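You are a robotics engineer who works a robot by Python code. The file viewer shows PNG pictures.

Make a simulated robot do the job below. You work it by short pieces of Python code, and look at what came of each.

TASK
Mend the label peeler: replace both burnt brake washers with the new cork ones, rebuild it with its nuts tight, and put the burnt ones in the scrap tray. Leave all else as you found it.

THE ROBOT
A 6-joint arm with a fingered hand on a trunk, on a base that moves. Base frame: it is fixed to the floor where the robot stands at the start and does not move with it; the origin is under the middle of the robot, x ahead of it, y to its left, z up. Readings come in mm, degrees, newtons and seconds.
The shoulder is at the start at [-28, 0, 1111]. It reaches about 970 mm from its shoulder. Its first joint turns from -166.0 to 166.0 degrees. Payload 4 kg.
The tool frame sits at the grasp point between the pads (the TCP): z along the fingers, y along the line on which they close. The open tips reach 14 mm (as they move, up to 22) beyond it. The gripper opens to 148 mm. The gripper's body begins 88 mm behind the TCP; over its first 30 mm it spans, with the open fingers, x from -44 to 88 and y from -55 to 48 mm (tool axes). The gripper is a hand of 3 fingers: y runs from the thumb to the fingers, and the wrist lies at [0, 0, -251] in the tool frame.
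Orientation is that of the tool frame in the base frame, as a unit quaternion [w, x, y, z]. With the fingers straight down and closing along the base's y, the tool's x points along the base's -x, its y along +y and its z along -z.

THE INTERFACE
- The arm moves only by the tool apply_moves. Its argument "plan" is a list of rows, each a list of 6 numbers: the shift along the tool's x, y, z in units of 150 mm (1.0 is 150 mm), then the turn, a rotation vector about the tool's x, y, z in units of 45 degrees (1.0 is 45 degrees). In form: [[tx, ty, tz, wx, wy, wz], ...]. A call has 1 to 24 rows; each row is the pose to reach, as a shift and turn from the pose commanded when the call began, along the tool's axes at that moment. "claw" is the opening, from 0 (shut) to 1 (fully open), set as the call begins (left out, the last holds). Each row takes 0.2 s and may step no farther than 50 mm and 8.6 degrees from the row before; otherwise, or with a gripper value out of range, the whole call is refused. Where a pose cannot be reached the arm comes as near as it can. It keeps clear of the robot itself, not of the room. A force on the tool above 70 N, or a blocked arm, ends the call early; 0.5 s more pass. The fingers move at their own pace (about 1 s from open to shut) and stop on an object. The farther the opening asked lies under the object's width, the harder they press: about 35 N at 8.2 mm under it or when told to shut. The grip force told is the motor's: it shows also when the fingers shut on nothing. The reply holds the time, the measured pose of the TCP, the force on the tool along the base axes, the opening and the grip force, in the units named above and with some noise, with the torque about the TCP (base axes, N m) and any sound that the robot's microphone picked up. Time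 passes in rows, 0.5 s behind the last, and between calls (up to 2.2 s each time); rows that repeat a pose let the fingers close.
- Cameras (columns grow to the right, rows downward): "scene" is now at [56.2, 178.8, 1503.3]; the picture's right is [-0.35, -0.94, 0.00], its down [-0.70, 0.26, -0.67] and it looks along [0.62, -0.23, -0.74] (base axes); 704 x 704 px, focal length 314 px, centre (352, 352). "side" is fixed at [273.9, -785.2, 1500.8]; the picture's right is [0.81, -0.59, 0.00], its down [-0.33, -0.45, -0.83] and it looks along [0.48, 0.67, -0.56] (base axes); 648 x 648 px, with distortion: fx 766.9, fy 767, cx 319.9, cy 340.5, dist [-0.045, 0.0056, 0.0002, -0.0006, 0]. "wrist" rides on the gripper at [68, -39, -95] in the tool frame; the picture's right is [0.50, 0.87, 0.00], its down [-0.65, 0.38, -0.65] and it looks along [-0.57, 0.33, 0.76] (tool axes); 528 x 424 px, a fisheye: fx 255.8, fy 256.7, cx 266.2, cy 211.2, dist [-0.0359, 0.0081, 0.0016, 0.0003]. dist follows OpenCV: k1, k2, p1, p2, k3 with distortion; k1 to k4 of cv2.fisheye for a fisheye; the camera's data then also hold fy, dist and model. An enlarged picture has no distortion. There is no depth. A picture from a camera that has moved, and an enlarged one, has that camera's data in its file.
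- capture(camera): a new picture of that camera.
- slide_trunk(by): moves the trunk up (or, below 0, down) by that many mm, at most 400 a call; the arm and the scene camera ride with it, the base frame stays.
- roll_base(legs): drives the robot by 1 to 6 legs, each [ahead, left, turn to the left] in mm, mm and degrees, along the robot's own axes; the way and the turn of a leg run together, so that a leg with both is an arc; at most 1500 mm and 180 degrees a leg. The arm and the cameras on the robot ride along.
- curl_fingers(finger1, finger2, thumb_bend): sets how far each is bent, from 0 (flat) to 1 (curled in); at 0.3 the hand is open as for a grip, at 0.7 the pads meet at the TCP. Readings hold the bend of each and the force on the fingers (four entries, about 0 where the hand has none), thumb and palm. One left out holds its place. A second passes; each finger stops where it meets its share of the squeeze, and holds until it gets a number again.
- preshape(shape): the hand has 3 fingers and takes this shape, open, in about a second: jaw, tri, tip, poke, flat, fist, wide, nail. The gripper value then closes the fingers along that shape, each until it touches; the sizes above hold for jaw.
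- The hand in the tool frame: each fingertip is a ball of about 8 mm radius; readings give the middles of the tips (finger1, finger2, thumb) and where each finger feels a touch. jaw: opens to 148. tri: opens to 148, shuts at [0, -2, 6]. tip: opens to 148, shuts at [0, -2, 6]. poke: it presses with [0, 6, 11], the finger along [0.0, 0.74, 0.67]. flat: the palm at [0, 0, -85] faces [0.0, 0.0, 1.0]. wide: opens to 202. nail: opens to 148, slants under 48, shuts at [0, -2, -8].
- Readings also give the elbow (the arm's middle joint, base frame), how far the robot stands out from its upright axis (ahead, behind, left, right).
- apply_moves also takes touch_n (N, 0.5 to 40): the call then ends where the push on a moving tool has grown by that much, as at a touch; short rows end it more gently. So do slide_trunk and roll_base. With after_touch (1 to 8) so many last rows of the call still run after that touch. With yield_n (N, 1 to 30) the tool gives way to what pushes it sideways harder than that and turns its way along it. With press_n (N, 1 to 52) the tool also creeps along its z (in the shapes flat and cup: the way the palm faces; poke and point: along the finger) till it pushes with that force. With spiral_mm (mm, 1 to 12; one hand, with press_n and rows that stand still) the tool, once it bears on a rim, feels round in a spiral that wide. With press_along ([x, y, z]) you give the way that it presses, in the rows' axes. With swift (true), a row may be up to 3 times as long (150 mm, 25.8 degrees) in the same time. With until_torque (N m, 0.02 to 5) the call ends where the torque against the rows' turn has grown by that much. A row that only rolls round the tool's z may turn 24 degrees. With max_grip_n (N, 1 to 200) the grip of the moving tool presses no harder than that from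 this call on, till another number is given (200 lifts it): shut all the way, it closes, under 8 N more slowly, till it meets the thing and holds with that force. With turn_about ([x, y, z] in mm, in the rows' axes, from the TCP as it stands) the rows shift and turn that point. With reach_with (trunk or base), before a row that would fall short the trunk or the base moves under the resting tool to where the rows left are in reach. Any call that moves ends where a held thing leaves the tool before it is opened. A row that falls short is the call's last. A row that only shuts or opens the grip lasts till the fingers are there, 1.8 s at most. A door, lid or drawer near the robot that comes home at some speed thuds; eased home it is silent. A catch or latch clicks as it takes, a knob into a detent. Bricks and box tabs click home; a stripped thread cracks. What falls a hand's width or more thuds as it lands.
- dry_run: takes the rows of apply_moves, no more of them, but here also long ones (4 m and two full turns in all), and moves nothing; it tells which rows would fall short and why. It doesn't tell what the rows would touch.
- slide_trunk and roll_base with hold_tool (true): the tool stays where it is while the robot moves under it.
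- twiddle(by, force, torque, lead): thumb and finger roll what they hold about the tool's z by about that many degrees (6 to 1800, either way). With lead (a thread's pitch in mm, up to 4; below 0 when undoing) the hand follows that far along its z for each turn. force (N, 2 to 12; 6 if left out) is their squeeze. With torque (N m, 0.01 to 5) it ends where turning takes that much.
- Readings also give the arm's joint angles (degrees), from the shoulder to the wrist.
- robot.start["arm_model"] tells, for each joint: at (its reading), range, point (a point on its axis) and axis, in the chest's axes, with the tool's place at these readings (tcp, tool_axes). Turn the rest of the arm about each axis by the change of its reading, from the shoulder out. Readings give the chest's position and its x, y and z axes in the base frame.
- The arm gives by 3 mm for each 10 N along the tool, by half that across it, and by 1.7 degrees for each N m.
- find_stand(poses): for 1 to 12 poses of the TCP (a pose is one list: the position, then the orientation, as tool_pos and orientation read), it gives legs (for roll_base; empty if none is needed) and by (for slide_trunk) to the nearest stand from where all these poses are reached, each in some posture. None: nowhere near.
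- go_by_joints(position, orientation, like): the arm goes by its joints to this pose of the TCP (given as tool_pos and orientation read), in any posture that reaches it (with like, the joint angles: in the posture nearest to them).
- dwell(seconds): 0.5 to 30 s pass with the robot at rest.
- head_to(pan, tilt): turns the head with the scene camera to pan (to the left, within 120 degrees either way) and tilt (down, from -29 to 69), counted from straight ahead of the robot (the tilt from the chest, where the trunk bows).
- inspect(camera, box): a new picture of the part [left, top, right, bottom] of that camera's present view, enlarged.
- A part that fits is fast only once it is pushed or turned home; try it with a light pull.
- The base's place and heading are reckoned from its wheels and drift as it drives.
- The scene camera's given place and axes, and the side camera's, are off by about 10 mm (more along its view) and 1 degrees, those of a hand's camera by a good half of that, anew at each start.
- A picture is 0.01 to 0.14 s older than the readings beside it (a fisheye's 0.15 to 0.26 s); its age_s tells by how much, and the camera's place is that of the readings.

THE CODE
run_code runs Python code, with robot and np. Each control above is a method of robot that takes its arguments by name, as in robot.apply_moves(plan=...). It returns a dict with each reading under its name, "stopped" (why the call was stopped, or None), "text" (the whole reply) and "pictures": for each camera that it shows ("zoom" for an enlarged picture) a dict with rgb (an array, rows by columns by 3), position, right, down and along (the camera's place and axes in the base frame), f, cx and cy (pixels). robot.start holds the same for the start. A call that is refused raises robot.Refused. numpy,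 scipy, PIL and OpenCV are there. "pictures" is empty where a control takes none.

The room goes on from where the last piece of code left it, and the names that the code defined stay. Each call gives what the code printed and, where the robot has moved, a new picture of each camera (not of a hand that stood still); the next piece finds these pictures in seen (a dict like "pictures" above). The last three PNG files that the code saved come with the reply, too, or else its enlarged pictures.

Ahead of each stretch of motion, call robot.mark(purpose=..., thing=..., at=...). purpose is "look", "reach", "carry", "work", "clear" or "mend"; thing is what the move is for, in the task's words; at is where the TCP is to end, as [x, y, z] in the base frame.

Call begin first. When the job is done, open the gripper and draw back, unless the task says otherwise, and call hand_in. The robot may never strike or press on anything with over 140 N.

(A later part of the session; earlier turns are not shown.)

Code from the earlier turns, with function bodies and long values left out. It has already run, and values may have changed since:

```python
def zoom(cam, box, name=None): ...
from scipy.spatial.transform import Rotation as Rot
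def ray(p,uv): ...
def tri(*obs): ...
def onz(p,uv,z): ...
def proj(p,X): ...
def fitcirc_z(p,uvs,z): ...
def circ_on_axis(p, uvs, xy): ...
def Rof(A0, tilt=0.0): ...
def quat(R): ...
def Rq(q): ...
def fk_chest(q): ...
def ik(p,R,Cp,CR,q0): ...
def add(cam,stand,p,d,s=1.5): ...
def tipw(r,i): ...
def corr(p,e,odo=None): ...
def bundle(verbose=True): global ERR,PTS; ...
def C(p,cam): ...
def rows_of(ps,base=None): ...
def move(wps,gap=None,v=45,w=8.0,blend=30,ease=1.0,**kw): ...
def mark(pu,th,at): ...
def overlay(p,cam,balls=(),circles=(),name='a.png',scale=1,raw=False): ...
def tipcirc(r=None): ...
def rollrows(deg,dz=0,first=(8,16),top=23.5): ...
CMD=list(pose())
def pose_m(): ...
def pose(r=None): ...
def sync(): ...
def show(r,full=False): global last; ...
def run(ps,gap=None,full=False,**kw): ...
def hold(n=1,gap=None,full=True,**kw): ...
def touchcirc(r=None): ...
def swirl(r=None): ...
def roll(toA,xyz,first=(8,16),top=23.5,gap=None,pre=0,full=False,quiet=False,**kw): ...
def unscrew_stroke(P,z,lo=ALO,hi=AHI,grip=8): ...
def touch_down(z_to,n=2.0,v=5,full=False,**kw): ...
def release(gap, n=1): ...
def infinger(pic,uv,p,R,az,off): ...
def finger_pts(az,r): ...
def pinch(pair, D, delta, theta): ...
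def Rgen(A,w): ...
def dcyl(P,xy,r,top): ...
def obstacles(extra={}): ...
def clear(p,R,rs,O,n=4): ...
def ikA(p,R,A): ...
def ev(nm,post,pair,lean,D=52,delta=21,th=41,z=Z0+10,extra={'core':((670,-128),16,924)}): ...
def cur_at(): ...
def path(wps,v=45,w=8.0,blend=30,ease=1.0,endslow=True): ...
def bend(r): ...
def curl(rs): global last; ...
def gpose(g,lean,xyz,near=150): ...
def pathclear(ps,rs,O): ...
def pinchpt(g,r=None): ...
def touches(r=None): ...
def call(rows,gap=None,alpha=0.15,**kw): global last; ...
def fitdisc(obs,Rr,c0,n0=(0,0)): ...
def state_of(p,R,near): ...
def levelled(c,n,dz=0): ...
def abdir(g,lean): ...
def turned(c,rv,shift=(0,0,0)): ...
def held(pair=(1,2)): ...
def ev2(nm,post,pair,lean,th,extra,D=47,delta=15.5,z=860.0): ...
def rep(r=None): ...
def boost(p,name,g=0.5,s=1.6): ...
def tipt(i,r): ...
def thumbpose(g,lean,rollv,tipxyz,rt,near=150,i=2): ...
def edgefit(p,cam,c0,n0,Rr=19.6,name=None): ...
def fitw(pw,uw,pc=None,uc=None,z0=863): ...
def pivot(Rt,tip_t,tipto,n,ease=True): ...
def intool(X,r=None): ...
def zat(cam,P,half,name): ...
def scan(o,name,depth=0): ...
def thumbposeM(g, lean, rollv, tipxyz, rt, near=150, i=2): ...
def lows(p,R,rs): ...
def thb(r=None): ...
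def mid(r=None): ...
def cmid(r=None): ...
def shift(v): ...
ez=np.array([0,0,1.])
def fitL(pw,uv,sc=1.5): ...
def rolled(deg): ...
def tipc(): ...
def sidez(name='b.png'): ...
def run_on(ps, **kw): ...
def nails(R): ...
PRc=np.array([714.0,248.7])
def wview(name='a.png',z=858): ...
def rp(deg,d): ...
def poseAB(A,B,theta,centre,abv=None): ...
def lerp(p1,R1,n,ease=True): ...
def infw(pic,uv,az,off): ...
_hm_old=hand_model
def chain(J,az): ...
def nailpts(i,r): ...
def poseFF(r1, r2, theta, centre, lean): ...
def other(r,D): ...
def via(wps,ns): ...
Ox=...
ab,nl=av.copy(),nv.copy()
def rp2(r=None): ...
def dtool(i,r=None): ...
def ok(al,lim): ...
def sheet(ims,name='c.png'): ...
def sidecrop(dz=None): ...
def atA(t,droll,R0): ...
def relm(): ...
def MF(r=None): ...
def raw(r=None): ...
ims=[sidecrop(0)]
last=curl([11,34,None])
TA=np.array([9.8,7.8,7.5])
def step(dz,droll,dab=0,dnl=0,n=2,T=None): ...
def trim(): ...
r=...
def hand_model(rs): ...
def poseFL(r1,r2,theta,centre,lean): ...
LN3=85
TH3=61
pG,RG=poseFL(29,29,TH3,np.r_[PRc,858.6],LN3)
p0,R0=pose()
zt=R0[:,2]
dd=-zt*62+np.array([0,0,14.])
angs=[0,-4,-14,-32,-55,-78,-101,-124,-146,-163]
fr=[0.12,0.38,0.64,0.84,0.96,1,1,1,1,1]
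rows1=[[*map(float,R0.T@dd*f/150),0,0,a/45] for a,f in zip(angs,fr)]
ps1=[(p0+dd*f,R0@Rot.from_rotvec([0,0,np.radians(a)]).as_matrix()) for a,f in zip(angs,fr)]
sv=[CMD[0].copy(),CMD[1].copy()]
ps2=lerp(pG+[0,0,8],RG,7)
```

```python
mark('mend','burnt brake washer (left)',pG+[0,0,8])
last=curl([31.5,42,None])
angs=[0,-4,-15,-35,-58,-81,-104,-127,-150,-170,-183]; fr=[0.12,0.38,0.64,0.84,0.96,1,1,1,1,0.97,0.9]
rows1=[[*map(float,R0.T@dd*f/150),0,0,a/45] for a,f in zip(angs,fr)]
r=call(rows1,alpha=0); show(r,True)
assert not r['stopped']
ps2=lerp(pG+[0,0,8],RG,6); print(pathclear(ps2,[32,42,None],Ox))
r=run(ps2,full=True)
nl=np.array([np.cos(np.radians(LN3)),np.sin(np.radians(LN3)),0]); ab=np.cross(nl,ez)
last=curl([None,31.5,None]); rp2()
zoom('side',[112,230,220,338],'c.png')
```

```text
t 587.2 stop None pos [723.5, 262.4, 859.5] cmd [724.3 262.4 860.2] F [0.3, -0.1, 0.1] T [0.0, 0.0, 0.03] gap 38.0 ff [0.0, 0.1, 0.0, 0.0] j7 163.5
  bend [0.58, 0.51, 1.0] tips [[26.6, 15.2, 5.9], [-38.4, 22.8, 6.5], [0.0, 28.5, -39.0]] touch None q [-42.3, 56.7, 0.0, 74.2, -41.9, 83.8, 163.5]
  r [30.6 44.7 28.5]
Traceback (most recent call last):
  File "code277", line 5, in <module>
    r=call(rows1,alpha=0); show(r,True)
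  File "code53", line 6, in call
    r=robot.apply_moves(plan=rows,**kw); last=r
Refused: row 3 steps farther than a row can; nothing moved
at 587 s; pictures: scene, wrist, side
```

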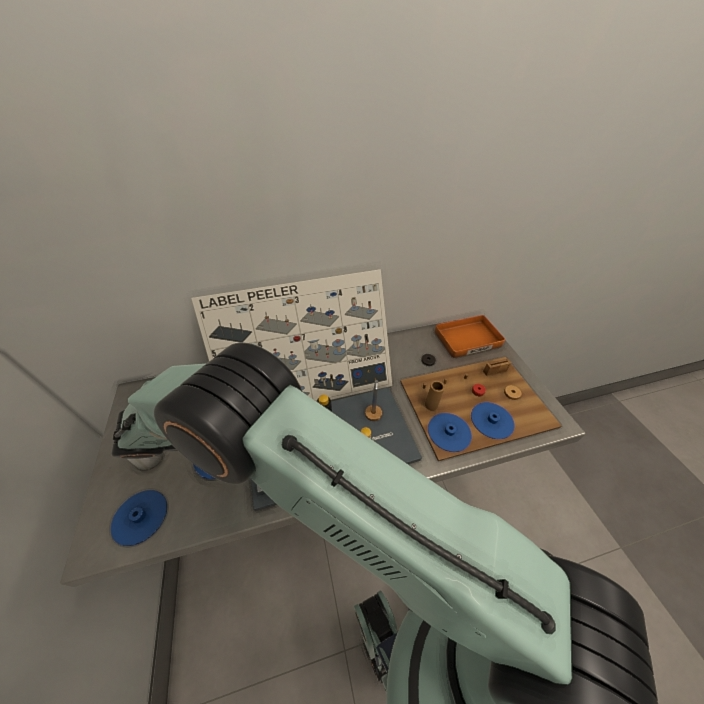

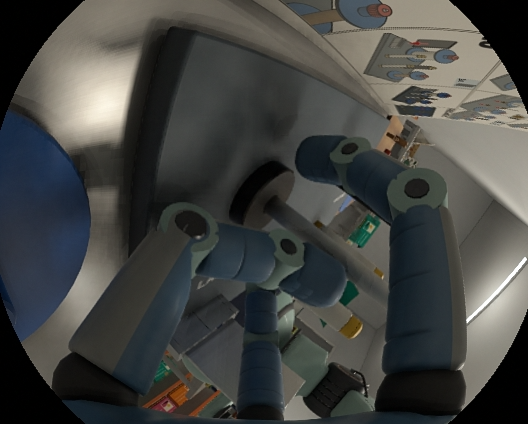

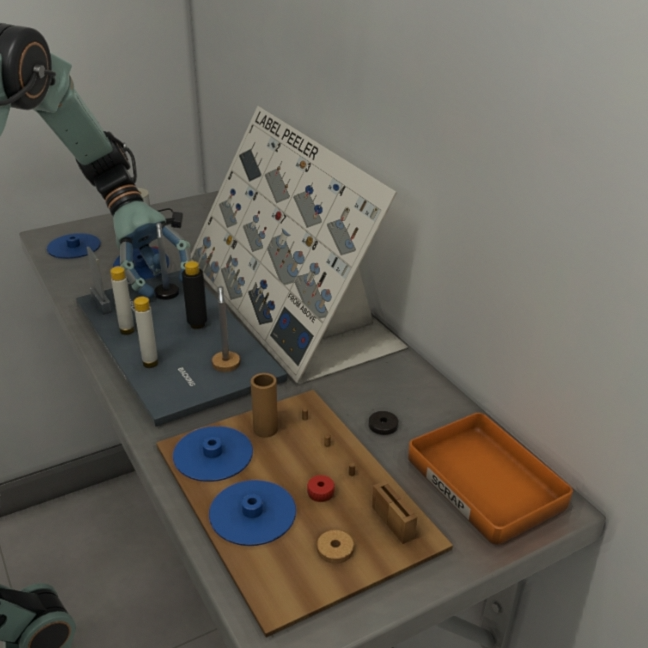

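```python
angs=[0,-4,-12,-20.5,-29,-48,-71,-94,-117,-140,-162,-176,-183]; fr=[0.12,0.38,0.68,0.9,1,1,1,1,1,1,1,1,0.93]
rows1=[[*map(float,R0.T@dd*f/150),0,0,a/45] for a,f in zip(angs,fr)]
r=call(rows1,alpha=0); show(r,True)
assert not r['stopped']
ps2=lerp(pG+[0,0,9],RG,6); print(pathclear(ps2,[32,44,None],Ox))
ps2=[(p+[0,0,4],R) for p,R in ps2]
r=run(ps2,full=True)
nl=np.array([np.cos(np.radians(LN3)),np.sin(np.radians(LN3)),0]); ab=np.cross(nl,ez)
last=curl([31.5,31.5,None]); rp2()
zoom('side',[112,230,220,338],'c.png')
```

```text
t 590.3 stop None pos [720.2, 306.4, 909.7] cmd [721.8 306.6 910.2] F [-0.2, -0.3, -0.2] T [-0.02, -0.01, -0.04] gap 39.0 ff [0.1, 0.0, 0.1, 0.0] j7 -23.4
  bend [0.57, 0.51, 1.0] tips [[27.2, 16.5, 6.0], [-36.9, 22.0, 5.7], [0.0, 28.5, -39.0]] touch None q [-45.9, 56.1, 0.0, 66.1, -39.4, 92.7, -23.4]
(5.0, 'f2', 'L', 5)
t 591.9 stop None pos [712.2, 245.2, 885.8] cmd [713.6 246.6 886.9] F [-0.9, -0.3, -0.3] T [0.01, 0.0, 0.0] gap 38.9 ff [0.0, 0.1, 0.0, 0.0] j7 -27.0
  bend [0.57, 0.51, 1.0] tips [[27.2, 16.5, 6.0], [-36.9, 22.0, 5.7], [-0.7, 27.9, -38.1]] touch None q [-41.7, 61.1, 0.0, 66.5, -41.1, 99.0, -27.0]
t 592.9 stop None pos [711.9, 245.6, 886.2] cmd [713.6 246.6 886.9] F [-0.1, -0.4, 0.4] T [0.02, 0.01, 0.02] gap 39.0 ff [0.1, 0.0, 0.0, 0.1] j7 -27.0
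  bend [0.57, 0.57, 0.99] tips [[27.2, 16.5, 6.0], [-27.8, 15.9, 5.7], [-0.7, 28.1, -38.8]] touch None q [-41.7, 61.1, 0.0, 66.5, -41.1, 99.0, -27.0]
  r [31.8 32.  28.1]
t 592.9 F(ab,nl,z) [-0.1 -0.4  0.4] ff [0.1, 0.0, 0.0] dz(meas-cmd) -0.7 meanF [0.1 0.  0.1]
   f0 r 31.8 z_t 6.0 at [-2.900e+01 -4.000e-01  8.688e+02]
   f1 r 32.0 z_t 5.7 at [ 2.600e+01 -5.000e-01  8.696e+02]
   D 55.0
at 593 s; pictures: scene, wrist, side, c.png
```

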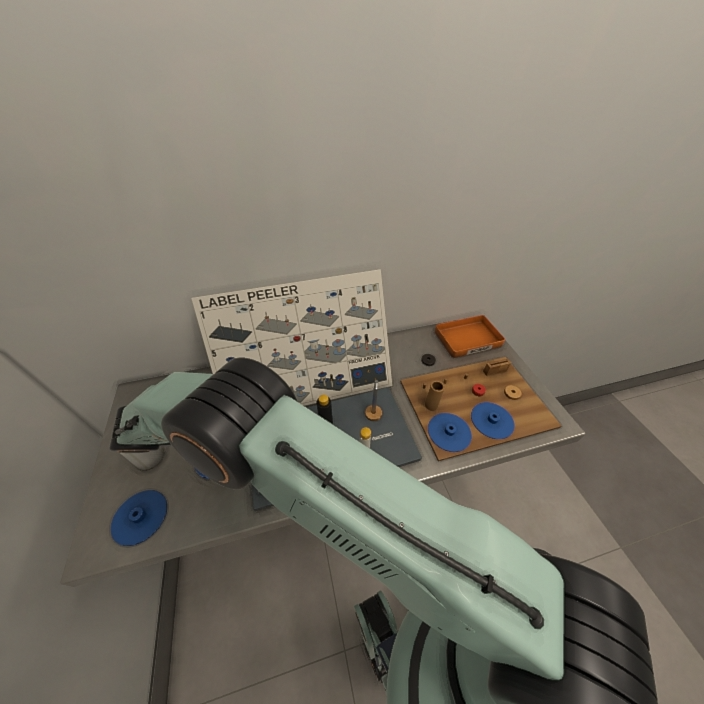

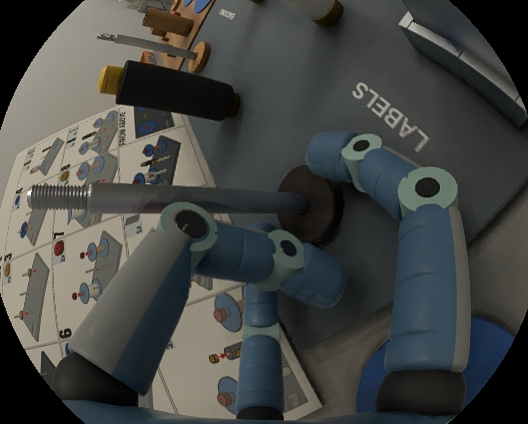

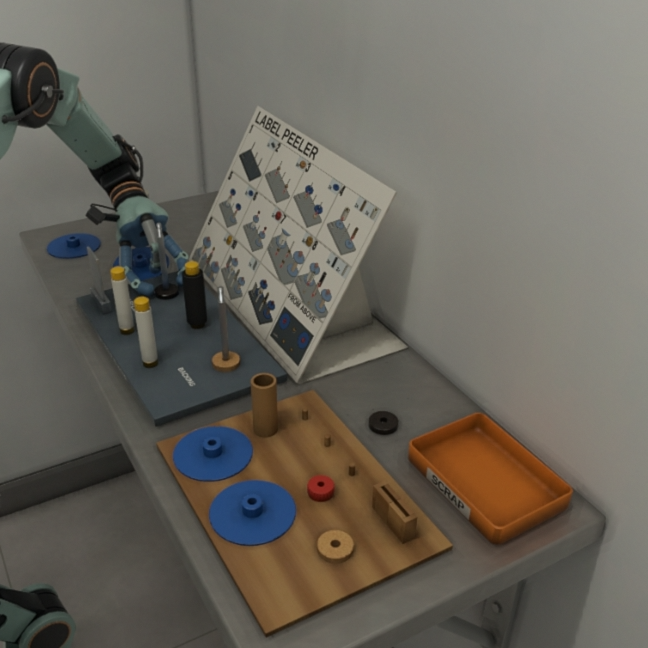

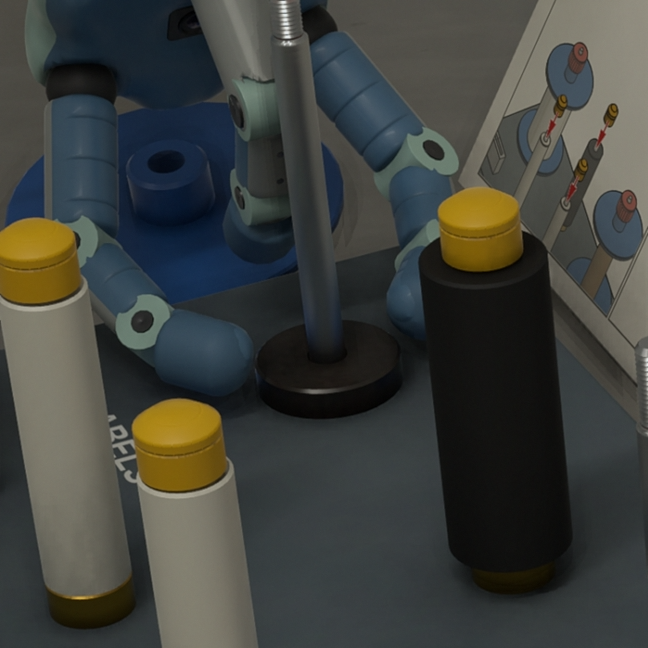

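```python
zw=zat('wrist',[*PRc,858],70,'a.png')
overlay(zw,'wrist',balls=[(tipw(last,0),8),(tipw(last,1),8)],circles=[([*PRc,858.7],20),([*PRc,859],5),([*PRc,920],5)],name='a.png',scale=1.5)
mark('reach','burnt brake washer (left)',pG+[0,0,0])
p0,_=pose(); q=p0+0.7*ab+0.3*nl
r=run([(np.r_[q[:2],z],RG) for z in (883.5,880,877.5,876.2,875.2,874.2,873.2,872.2)],touch_n=2.5,alpha=0); rp2(); raw()
for i in (0,1):
    if (last.get('touch') or [None]*3)[i] is not None: print(i,dtool(i))
zoom('side',[112,230,220,338],'c.png')
```

```text
t 594.9 stop stopped in row 7: the force on the tool changed by as much as was asked; the commanded pose now lies on the row's line, as far along as the tool got pos [713.2, 245.6, 876.4] cmd [714.3 246.8 876.4] F [0.1, -0.3, 2.4] T [0.04, 0.07, 0.02] gap 38.3 ff [2.2, 0.7, 0.0, 0.0] j7 -26.9
t 594.9 F(ab,nl,z) [ 0.1 -0.3  2.4] ff [2.2, 0.7, 0.0] dz(meas-cmd) -0.0
   f0 r 32.0 z_t 5.5 at [-2.790e+01  1.000e-01  8.593e+02] touch d [-3.4 -0.7 -8.1] |d| 8.8 alpha 67
   f1 r 31.4 z_t 4.2 at [ 26.6   1.  860.5] touch d [  3.2  -1.2 -10.2] |d| 10.7 alpha 71
   D 54.5
t 594.9 cmdz 876.4 rel [-5.000e-01 -3.200e+00  8.764e+02] MF [ 0.1 -0.3  2.4] ff [2.2, 0.7] | f0 tip [-27.4   3.2 -17.1] touch [-30.8   2.5 -25.1] | f1 tip [ 27.1   4.  -15.9] touch [ 30.3   2.8 -26.1] stopped in row 7: the force on the tool changed by as much as was asked; the commanded pose now lies on the row's line, as far along as the tool got
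0 [6.3 4.1 4.5]
1 [ 6.9 -5.6  6. ]
at 595 s; pictures: scene, wrist, side, a.png, c.png
```

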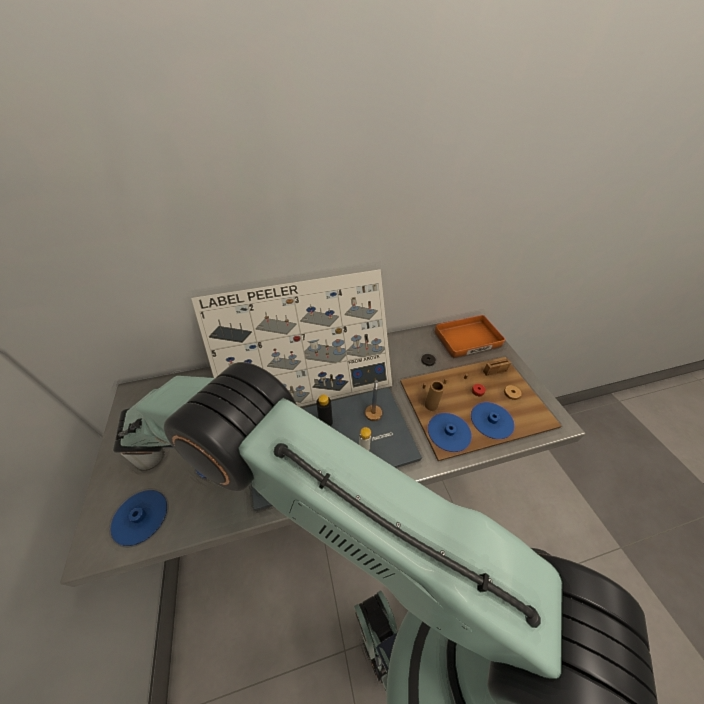

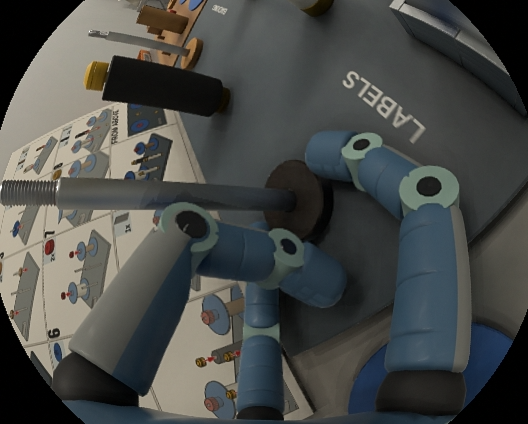

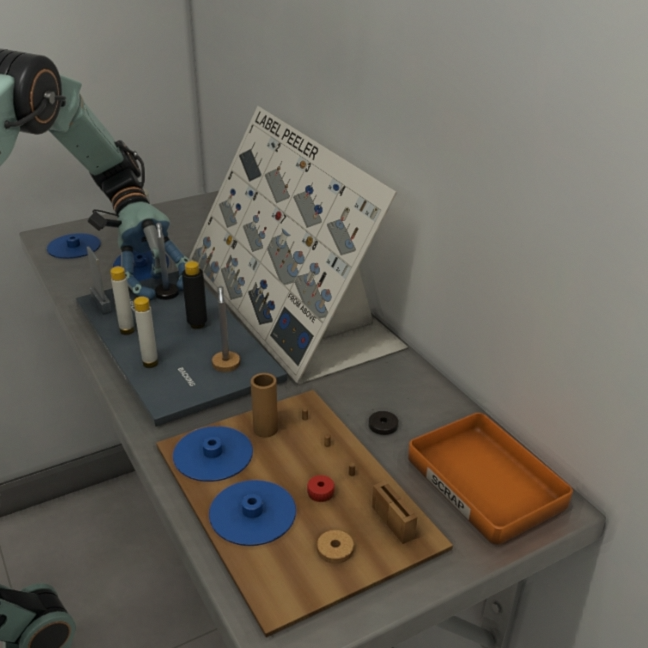

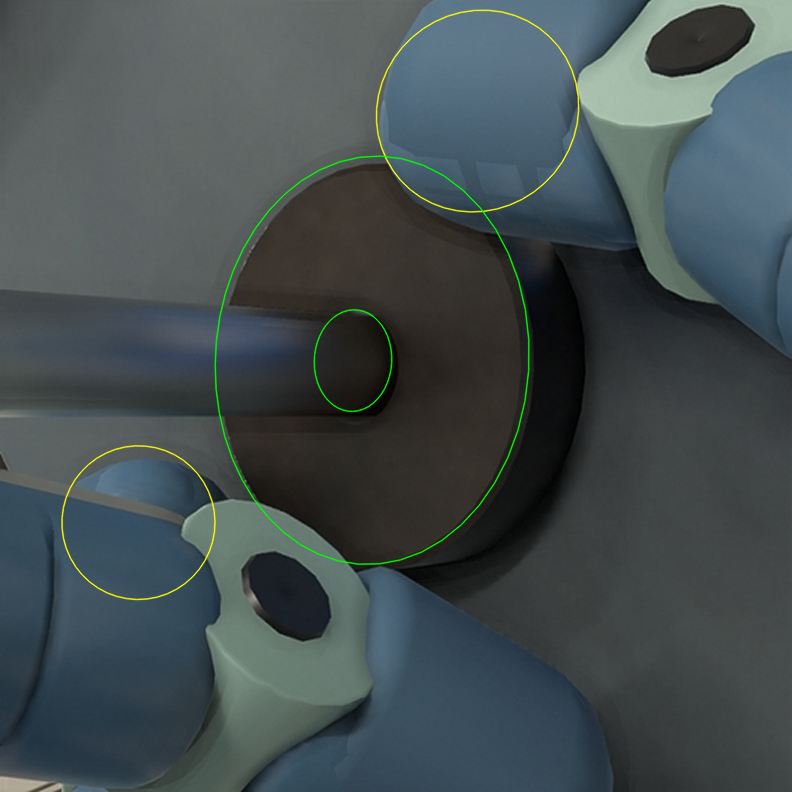

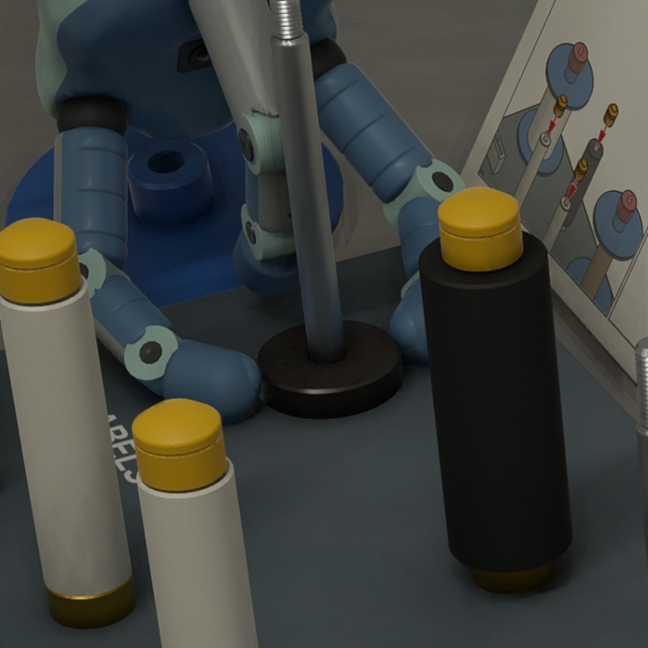

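```python
r=call(rows_of([shift(-0.7*ez+0.4*ab),shift(-1.4*ez+0.4*ab)]),alpha=0); raw()
last=curl([24,24,None]); raw(); rp2()
def sidecrop(dz=0):
    s=robot.capture(camera='side')['pictures']['side']
    u=np.array(proj(s,np.array([*PRc,856+dz]))).ravel()-np.array(proj(s,np.array([*PRc,856.]))).ravel()
    a,b=int(round(u[0])),int(round(u[1]))
    return robot.inspect(camera='side',box=[140+a,268+b,194+a,322+b])['pictures']['zoom']['rgb']
ims=[sidecrop()]; sheet(ims)
```

```text
t 595.7 cmdz 877.1 rel [ 5.000e-01 -1.800e+00  8.771e+02] MF [-0.9  0.3  1.8] ff [2.2, 0.0] | f0 tip [-26.6   2.7 -16.7] touch [-30.3   2.6 -26.4] | f1 tip [ 27.7   2.7 -16.7] touch None stopped in row 2: the held thing left the tool; the commanded pose is now the measured one
t 596.8 stop None pos [715.1, 245.9, 877.0] cmd [714.3 246.9 877.1] F [2.1, 1.5, 0.1] T [0.01, -0.07, 0.0] gap 39.7 ff [3.0, 5.0, 0.0, 0.0] j7 -26.8
  bend [0.58, 0.6, 1.0] tips [[26.2, 13.8, 7.7], [-22.9, 13.1, 5.9], [-0.2, 28.5, -38.0]] touch [[19.6, 15.4, 7.5], [-18.2, 15.3, 7.4], None] q [-41.6, 62.5, 0.0, 65.4, -41.2, 98.7, -26.8]
  r [29.6 26.4 28.5]
t 596.8 cmdz 877.1 rel [  1.3  -2.7 877. ] MF [0.6 1.  0.5] ff [3.0, 5.0] | f0 tip [-26.2   0.  -15.8] touch [-19.6   1.  -17.1] | f1 tip [ 22.9   1.3 -14.3] touch [ 18.2   1.  -17. ] 
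t 596.8 F(ab,nl,z) [2.  1.7 0.1] ff [3.0, 5.0, 0.0] dz(meas-cmd) -0.1 meanF [0.6 1.  0.5]
   f0 r 29.6 z_t 7.7 at [-24.8  -2.7 861.1] touch d [ 6.6  1.  -1.3] |d| 6.8 alpha 11
   f1 r 26.4 z_t 5.9 at [ 24.3  -1.4 862.8] touch d [-4.7 -0.2 -2.7] |d| 5.4 alpha 30
   D 49.1
at 597 s; pictures: scene, wrist, side, c.png
```

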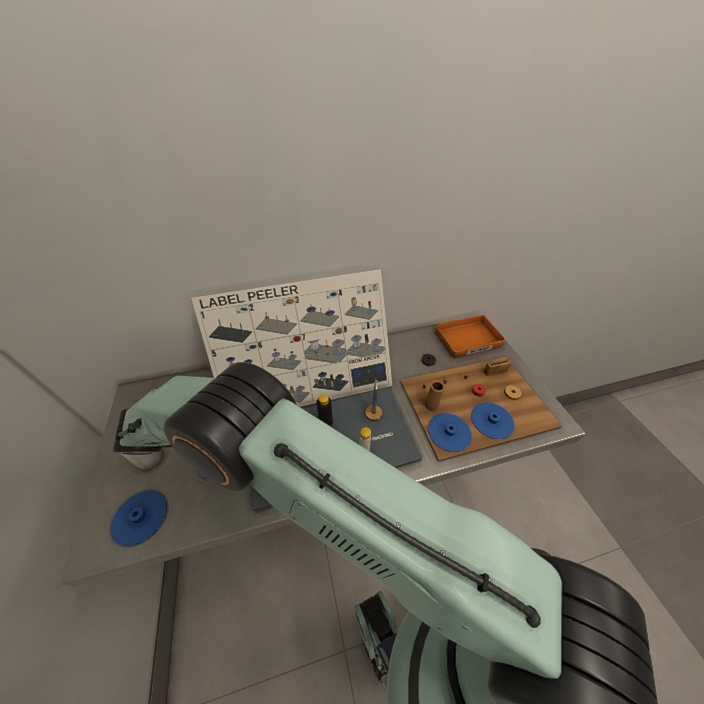

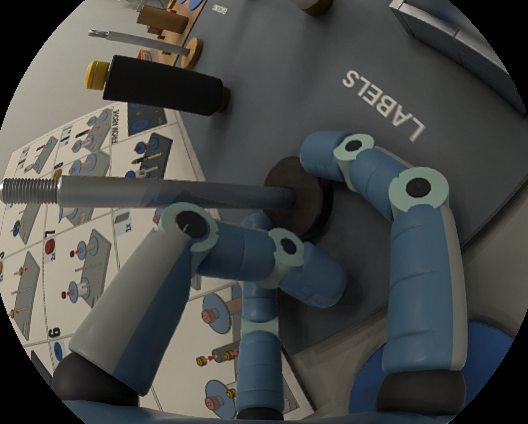

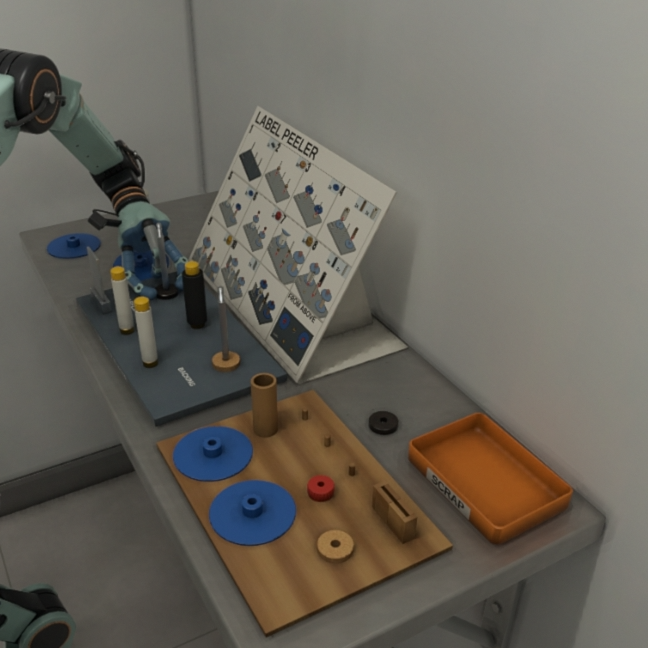

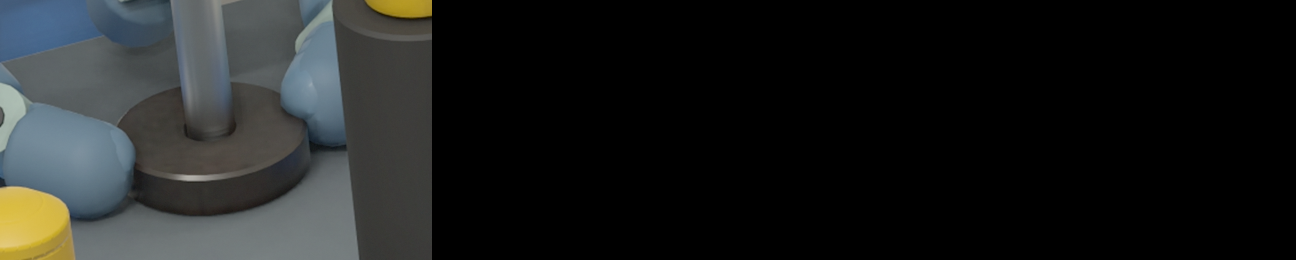

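```python
last=curl([30.5,30.5,None]); raw()
p0,R0=pose(); RG2=Rot.from_rotvec(np.radians(0.6)*nl).as_matrix()@RG
q=np.r_[(p0+1.0*nl+0.3*ab)[:2],873.8]
r=run_on([(np.r_[q[:2],z],RG2) for z in (876,874.8,873.8,873.8)],alpha=0); raw()
if r['stopped'] is None:
    last=curl([24,24,None]); raw(); rp2()
ims=[sidecrop()]; sheet(ims)
```

```text
t 598.1 stop None pos [713.5, 247.1, 876.0] cmd [714.3 246.9 877.1] F [0.2, -0.4, -0.3] T [0.0, -0.04, 0.03] gap 37.9 ff [0.1, 0.1, 0.0, 0.1] j7 -26.9
  bend [0.57, 0.58, 1.0] tips [[26.6, 15.4, 5.9], [-25.7, 15.2, 7.1], [-0.2, 28.5, -38.0]] touch None q [-41.6, 62.5, 0.0, 65.5, -41.1, 98.7, -26.9]
  r [30.7 29.9 28.5]
t 598.1 cmdz 877.1 rel [-4.00e-01 -1.60e+00  8.76e+02] MF [ 0.8 -0.2  1.1] ff [0.1, 0.1] | f0 tip [-26.6   2.4 -16.3] touch None | f1 tip [ 25.7   1.3 -16.7] touch None 
t 599.4 stop None pos [713.5, 247.3, 875.9] cmd [714.7 247.9 873.8] F [-0.8, -1.6, 8.1] T [0.0, 0.02, -0.05] gap 39.1 ff [4.1, 4.2, 0.1, 0.0] j7 -27.7
t 599.4 cmdz 873.8 rel [-4.000e-01 -1.400e+00  8.759e+02] MF [-0.7 -1.7  8.1] ff [4.1, 4.2] | f0 tip [-27.2   1.8 -16.7] touch [-30.2   1.3 -25.4] | f1 tip [ 27.5   1.6 -16.2] touch [ 30.1   1.  -25.2] 
t 600.3 stop None pos [715.2, 249.7, 874.1] cmd [714.7 247.9 873.8] F [3.1, 2.8, 2.4] T [0.02, -0.05, -0.01] gap 39.7 ff [3.7, 6.7, 0.1, 0.1] j7 -27.6
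  bend [0.58, 0.6, 1.0] tips [[26.4, 13.4, 6.8], [-23.0, 13.5, 7.1], [0.6, 28.4, -38.4]] touch [[21.7, 15.2, 6.5], [-18.6, 14.4, 8.8], None] q [-41.6, 63.3, 0.0, 64.2, -41.1, 99.4, -27.6]
  r [29.6 26.7 28.4]
t 600.3 cmdz 873.8 rel [  1.1   1.1 874.1] MF [0.7 1.4 3.9] ff [3.7, 6.7] | f0 tip [-26.6   0.5 -14.7] touch [-21.9   1.7 -16.2] | f1 tip [ 22.8   0.3 -15.5] touch [ 18.4  -0.7 -17.1] 
t 600.3 F(ab,nl,z) [2.8 3.1 2.4] ff [3.7, 6.7, 0.1] dz(meas-cmd) 0.3 meanF [0.7 1.4 3.9]
   f0 r 29.6 z_t 6.8 at [-25.4   1.6 859.2] touch d [ 4.7  1.1 -1.5] |d| 5.0 alpha 17
   f1 r 26.7 z_t 7.1 at [ 24.    1.5 858.7] touch d [-4.4 -1.1 -1.6] |d| 4.8 alpha 19
   D 49.4
at 600 s; pictures: scene, wrist, side, c.png
```

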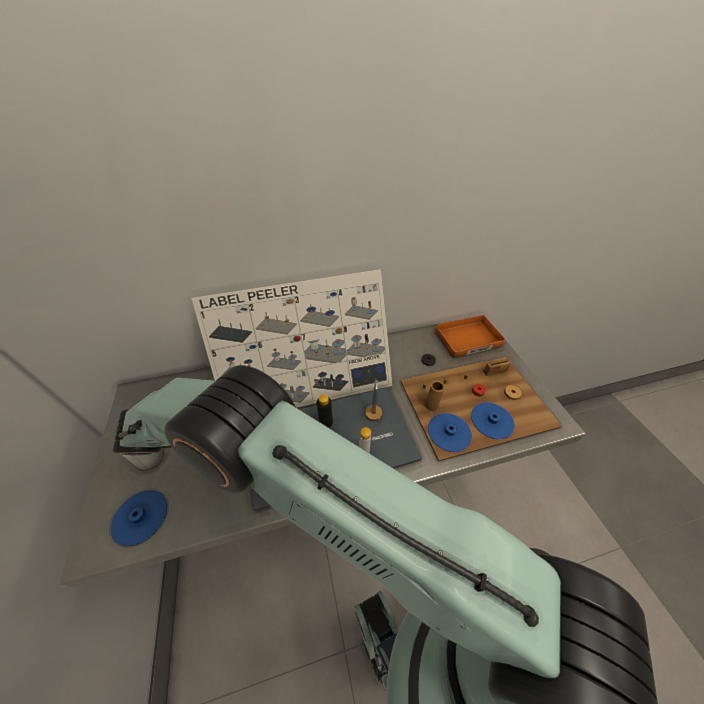

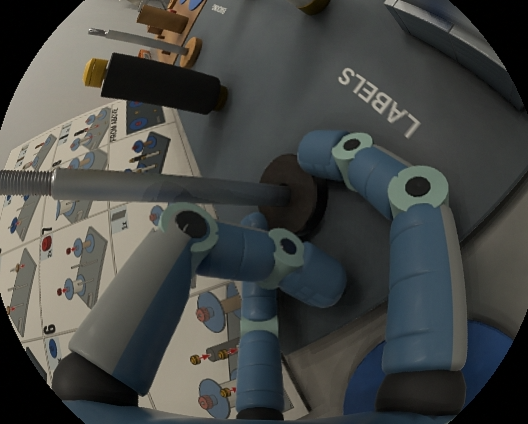

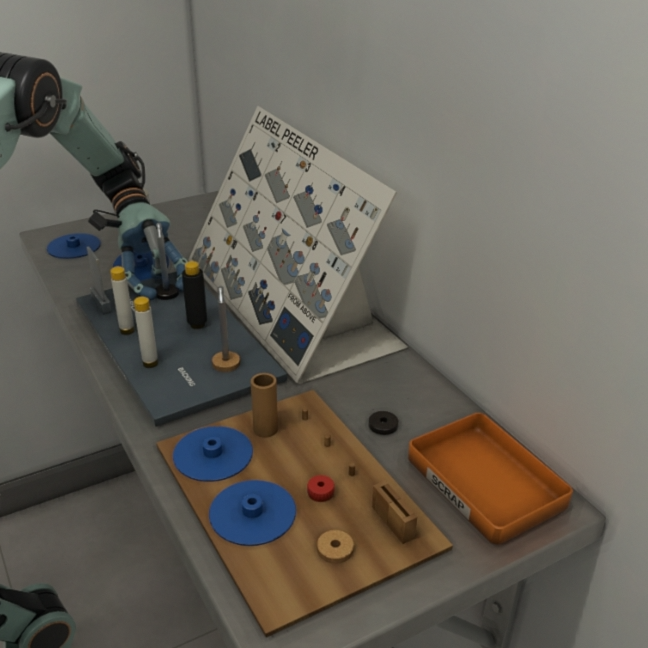

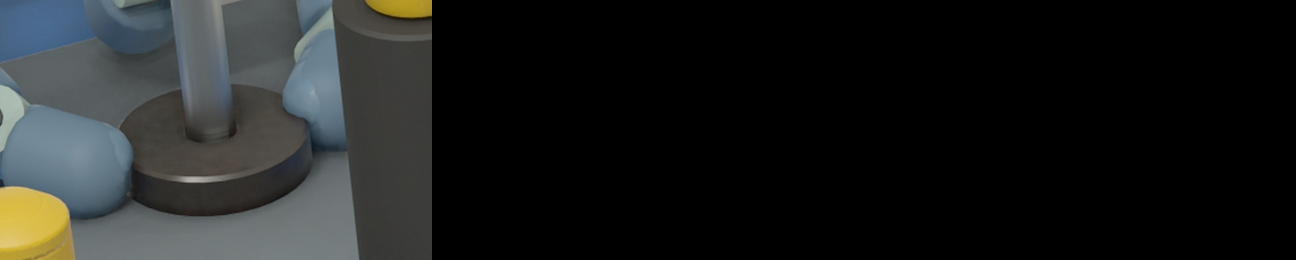

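```python
import re
def MF(r=None):
    r=r or last; m=re.search(r'mean force: \[([^\]]*)\]',r['text'])
    return (np.array([float(x) for x in m.group(1).split(',')] if m else r['contact_force'])@np.c_[ab,nl,ez]).round(1)
def nudge(dz=0,dab=0,dnl=0,n=3,pic=True,cz=0):
    r=call(rows_of([shift(dz*ez+dab*ab+dnl*nl)]*n),alpha=0); raw()
    if pic: ims.append(sidecrop(cz))
    return r
mark('work','burnt brake washer (left)',pose()[0]+[0,0,4])
r=nudge(0.3,1.0,1.2); sheet(ims)
```

```text
t 601.0 cmdz 874.1 rel [ 1.900e+00 -3.000e-01  8.751e+02] MF [1.3 0.4 1.8] ff [4.1, 6.1] | f0 tip [-27.3   0.3 -14.2] touch [-21.8  -0.  -15.2] | f1 tip [ 21.9   0.3 -14.8] touch [ 17.8   0.  -15.9]
at 601 s; pictures: scene, wrist, side, c.png
```

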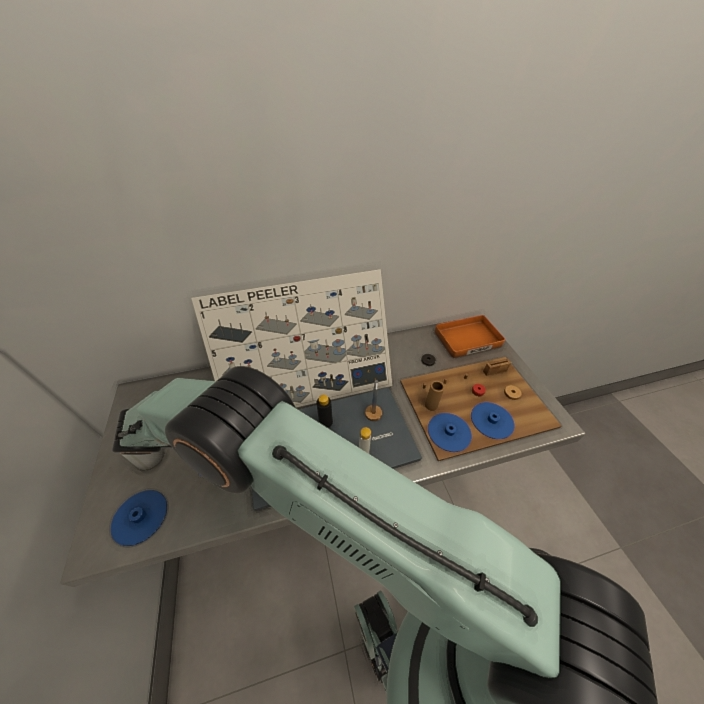

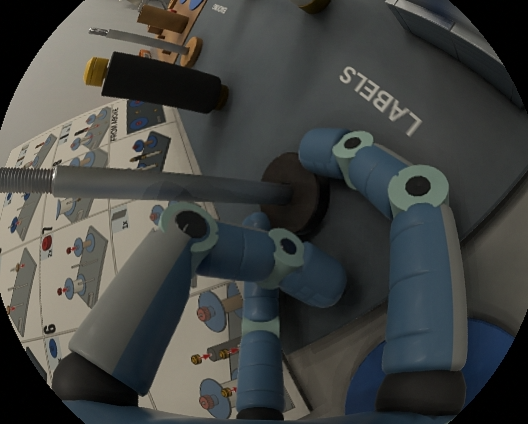

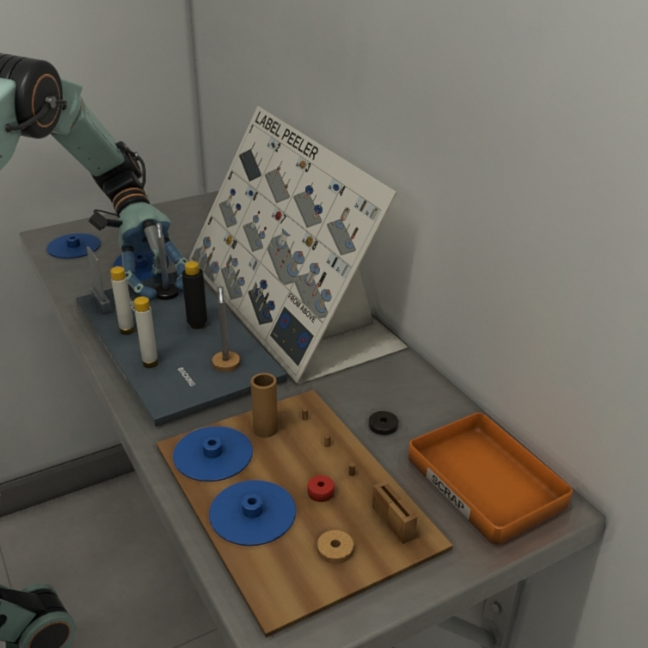

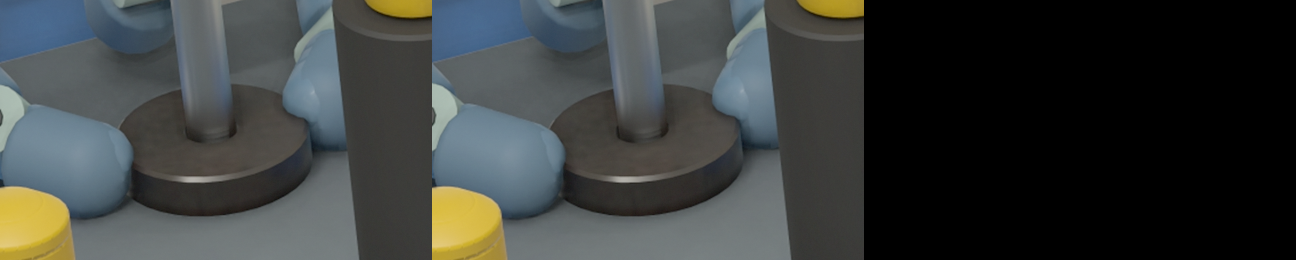

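```python
r=nudge(0.6,1.1,0.6)
def trims():
    F=MF(); f=last['finger forces']; e=0.5*(F[0]+f[1]-f[0])
    return (float(np.clip(0.5*e,-0.9,0.9)) if abs(e)>0.5 else 0.),(float(np.clip(0.4*F[1],-0.8,0.8)) if abs(F[1])>0.7 else 0.)
for dz in (1.2,2.0):
    if r['stopped'] or min(r['finger forces'][:2])<2.3: break
    a,b=trims(); r=nudge(dz,a,b)
sheet(ims[1:])
```

```text
t 601.7 cmdz 874.7 rel [3.100e+00 7.000e-01 8.743e+02] MF [-0.1 -0.3  1.4] ff [4.5, 5.2] | f0 tip [-27.5  -0.5 -14.5] touch [-22.   -0.2 -15. ] | f1 tip [ 21.6   0.6 -15.2] touch [ 17.5   0.4 -16.3] 
t 602.4 cmdz 875.9 rel [3.700e+00 6.000e-01 8.758e+02] MF [-0.4  0.6 -0.3] ff [4.5, 4.5] | f0 tip [-27.5  -0.5 -14.5] touch [-22.3   0.6 -15. ] | f1 tip [ 20.8   1.1 -15.3] touch [ 14.4  -0.3 -16.3] 
t 603.1 cmdz 877.9 rel [2.500e+00 8.000e-01 8.772e+02] MF [-0.1  0.4 -0. ] ff [4.3, 4.8] | f0 tip [-27.5  -0.5 -14.5] touch [-22.5   1.1 -14.8] | f1 tip [ 20.8   1.1 -15.3] touch [ 14.5  -0.8 -16.9]
at 603 s; pictures: scene, wrist, side, c.png
```

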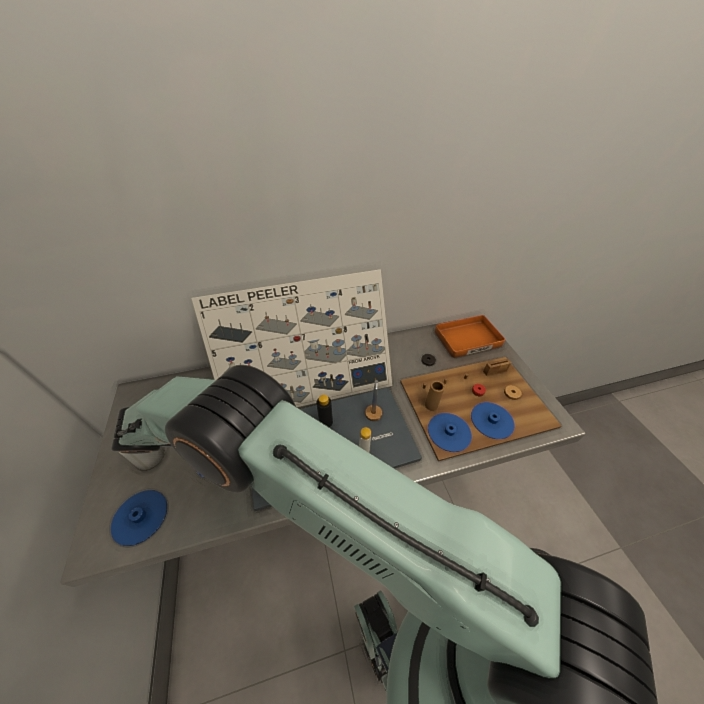

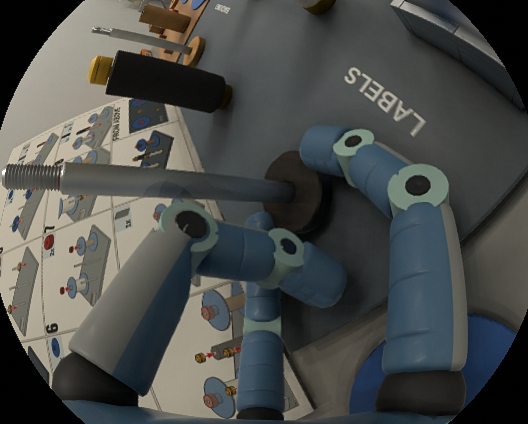

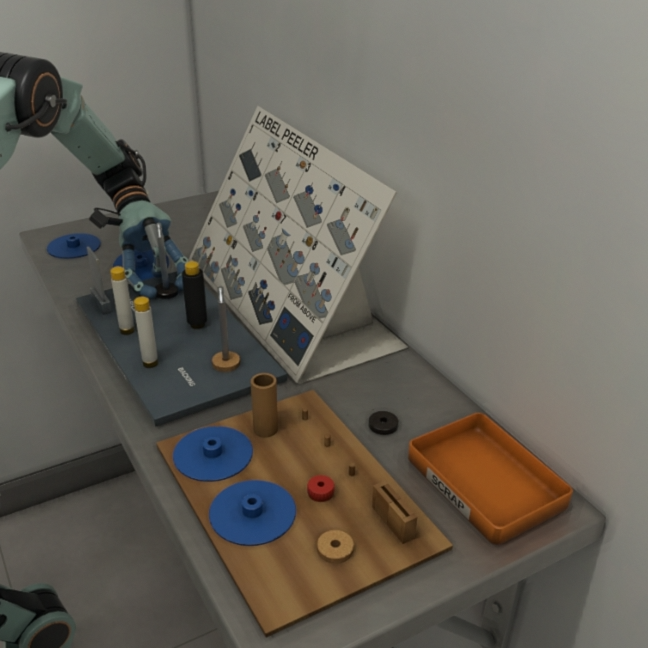

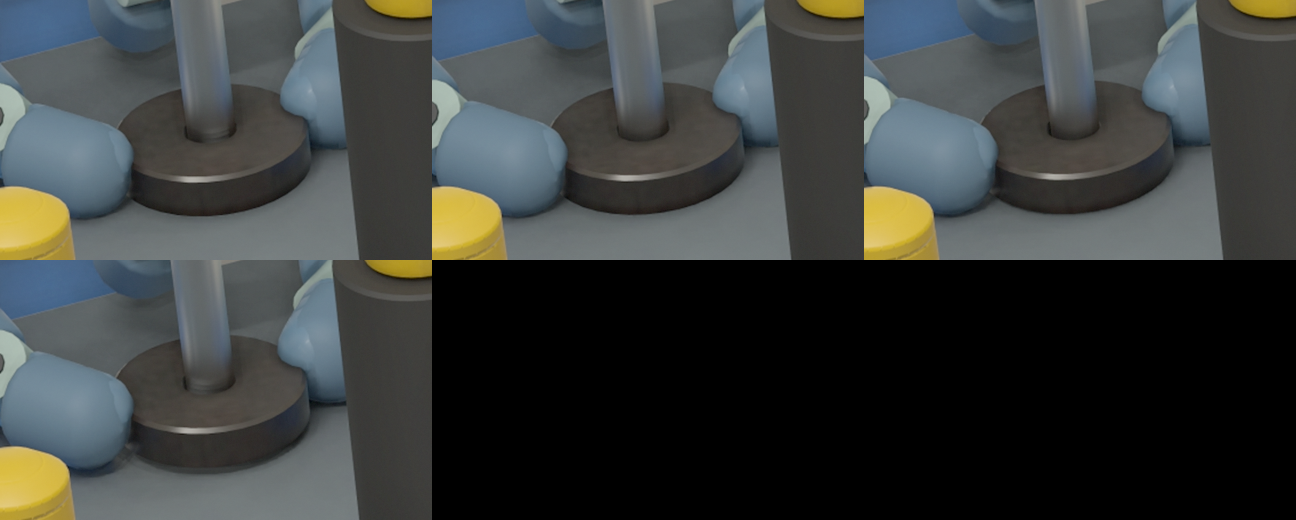

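```python
z0=CMD[0][2]; ims=[ims[-1]]
mark('carry','burnt brake washer (left)',pose()[0]+[0,0,55])
def lift(zs,dab=0,dnl=0):
    r=call(rows_of([shift(z*ez+(dab*ab+dnl*nl)*min(1,(k+1)/2)) for k,z in enumerate(zs)]),alpha=0); raw(); ims.append(sidecrop(CMD[0][2]-z0)); return r
r=lift((1.5,4.5,9,14,19,23,25,25),0.4,0.3)
def good(r): return not r['stopped'] and min(r['finger forces'][:2])>3
if good(r):
    a,b=trims(); r=lift((2,6,12,18,24,28,30,30),a,b)
sheet(ims)
```

```text
t 604.8 cmdz 902.9 rel [  3.5   1.5 902.7] MF [ 0.5  0.5 -0.7] ff [4.5, 4.5] | f0 tip [-27.5  -0.5 -14.5] touch [-22.    0.  -15.5] | f1 tip [ 20.8   1.1 -15.3] touch [ 15.2  -0.5 -16.1] 
t 606.6 cmdz 932.9 rel [4.000e+00 9.000e-01 9.313e+02] MF [ 0.  -0.3  0.4] ff [4.4, 4.3] | f0 tip [-27.5  -0.5 -14.5] touch [-21.2   0.6 -15. ] | f1 tip [ 20.8   1.1 -15.3] touch [ 15.   -0.5 -15.7]
at 607 s; pictures: scene, wrist, side, c.png
```

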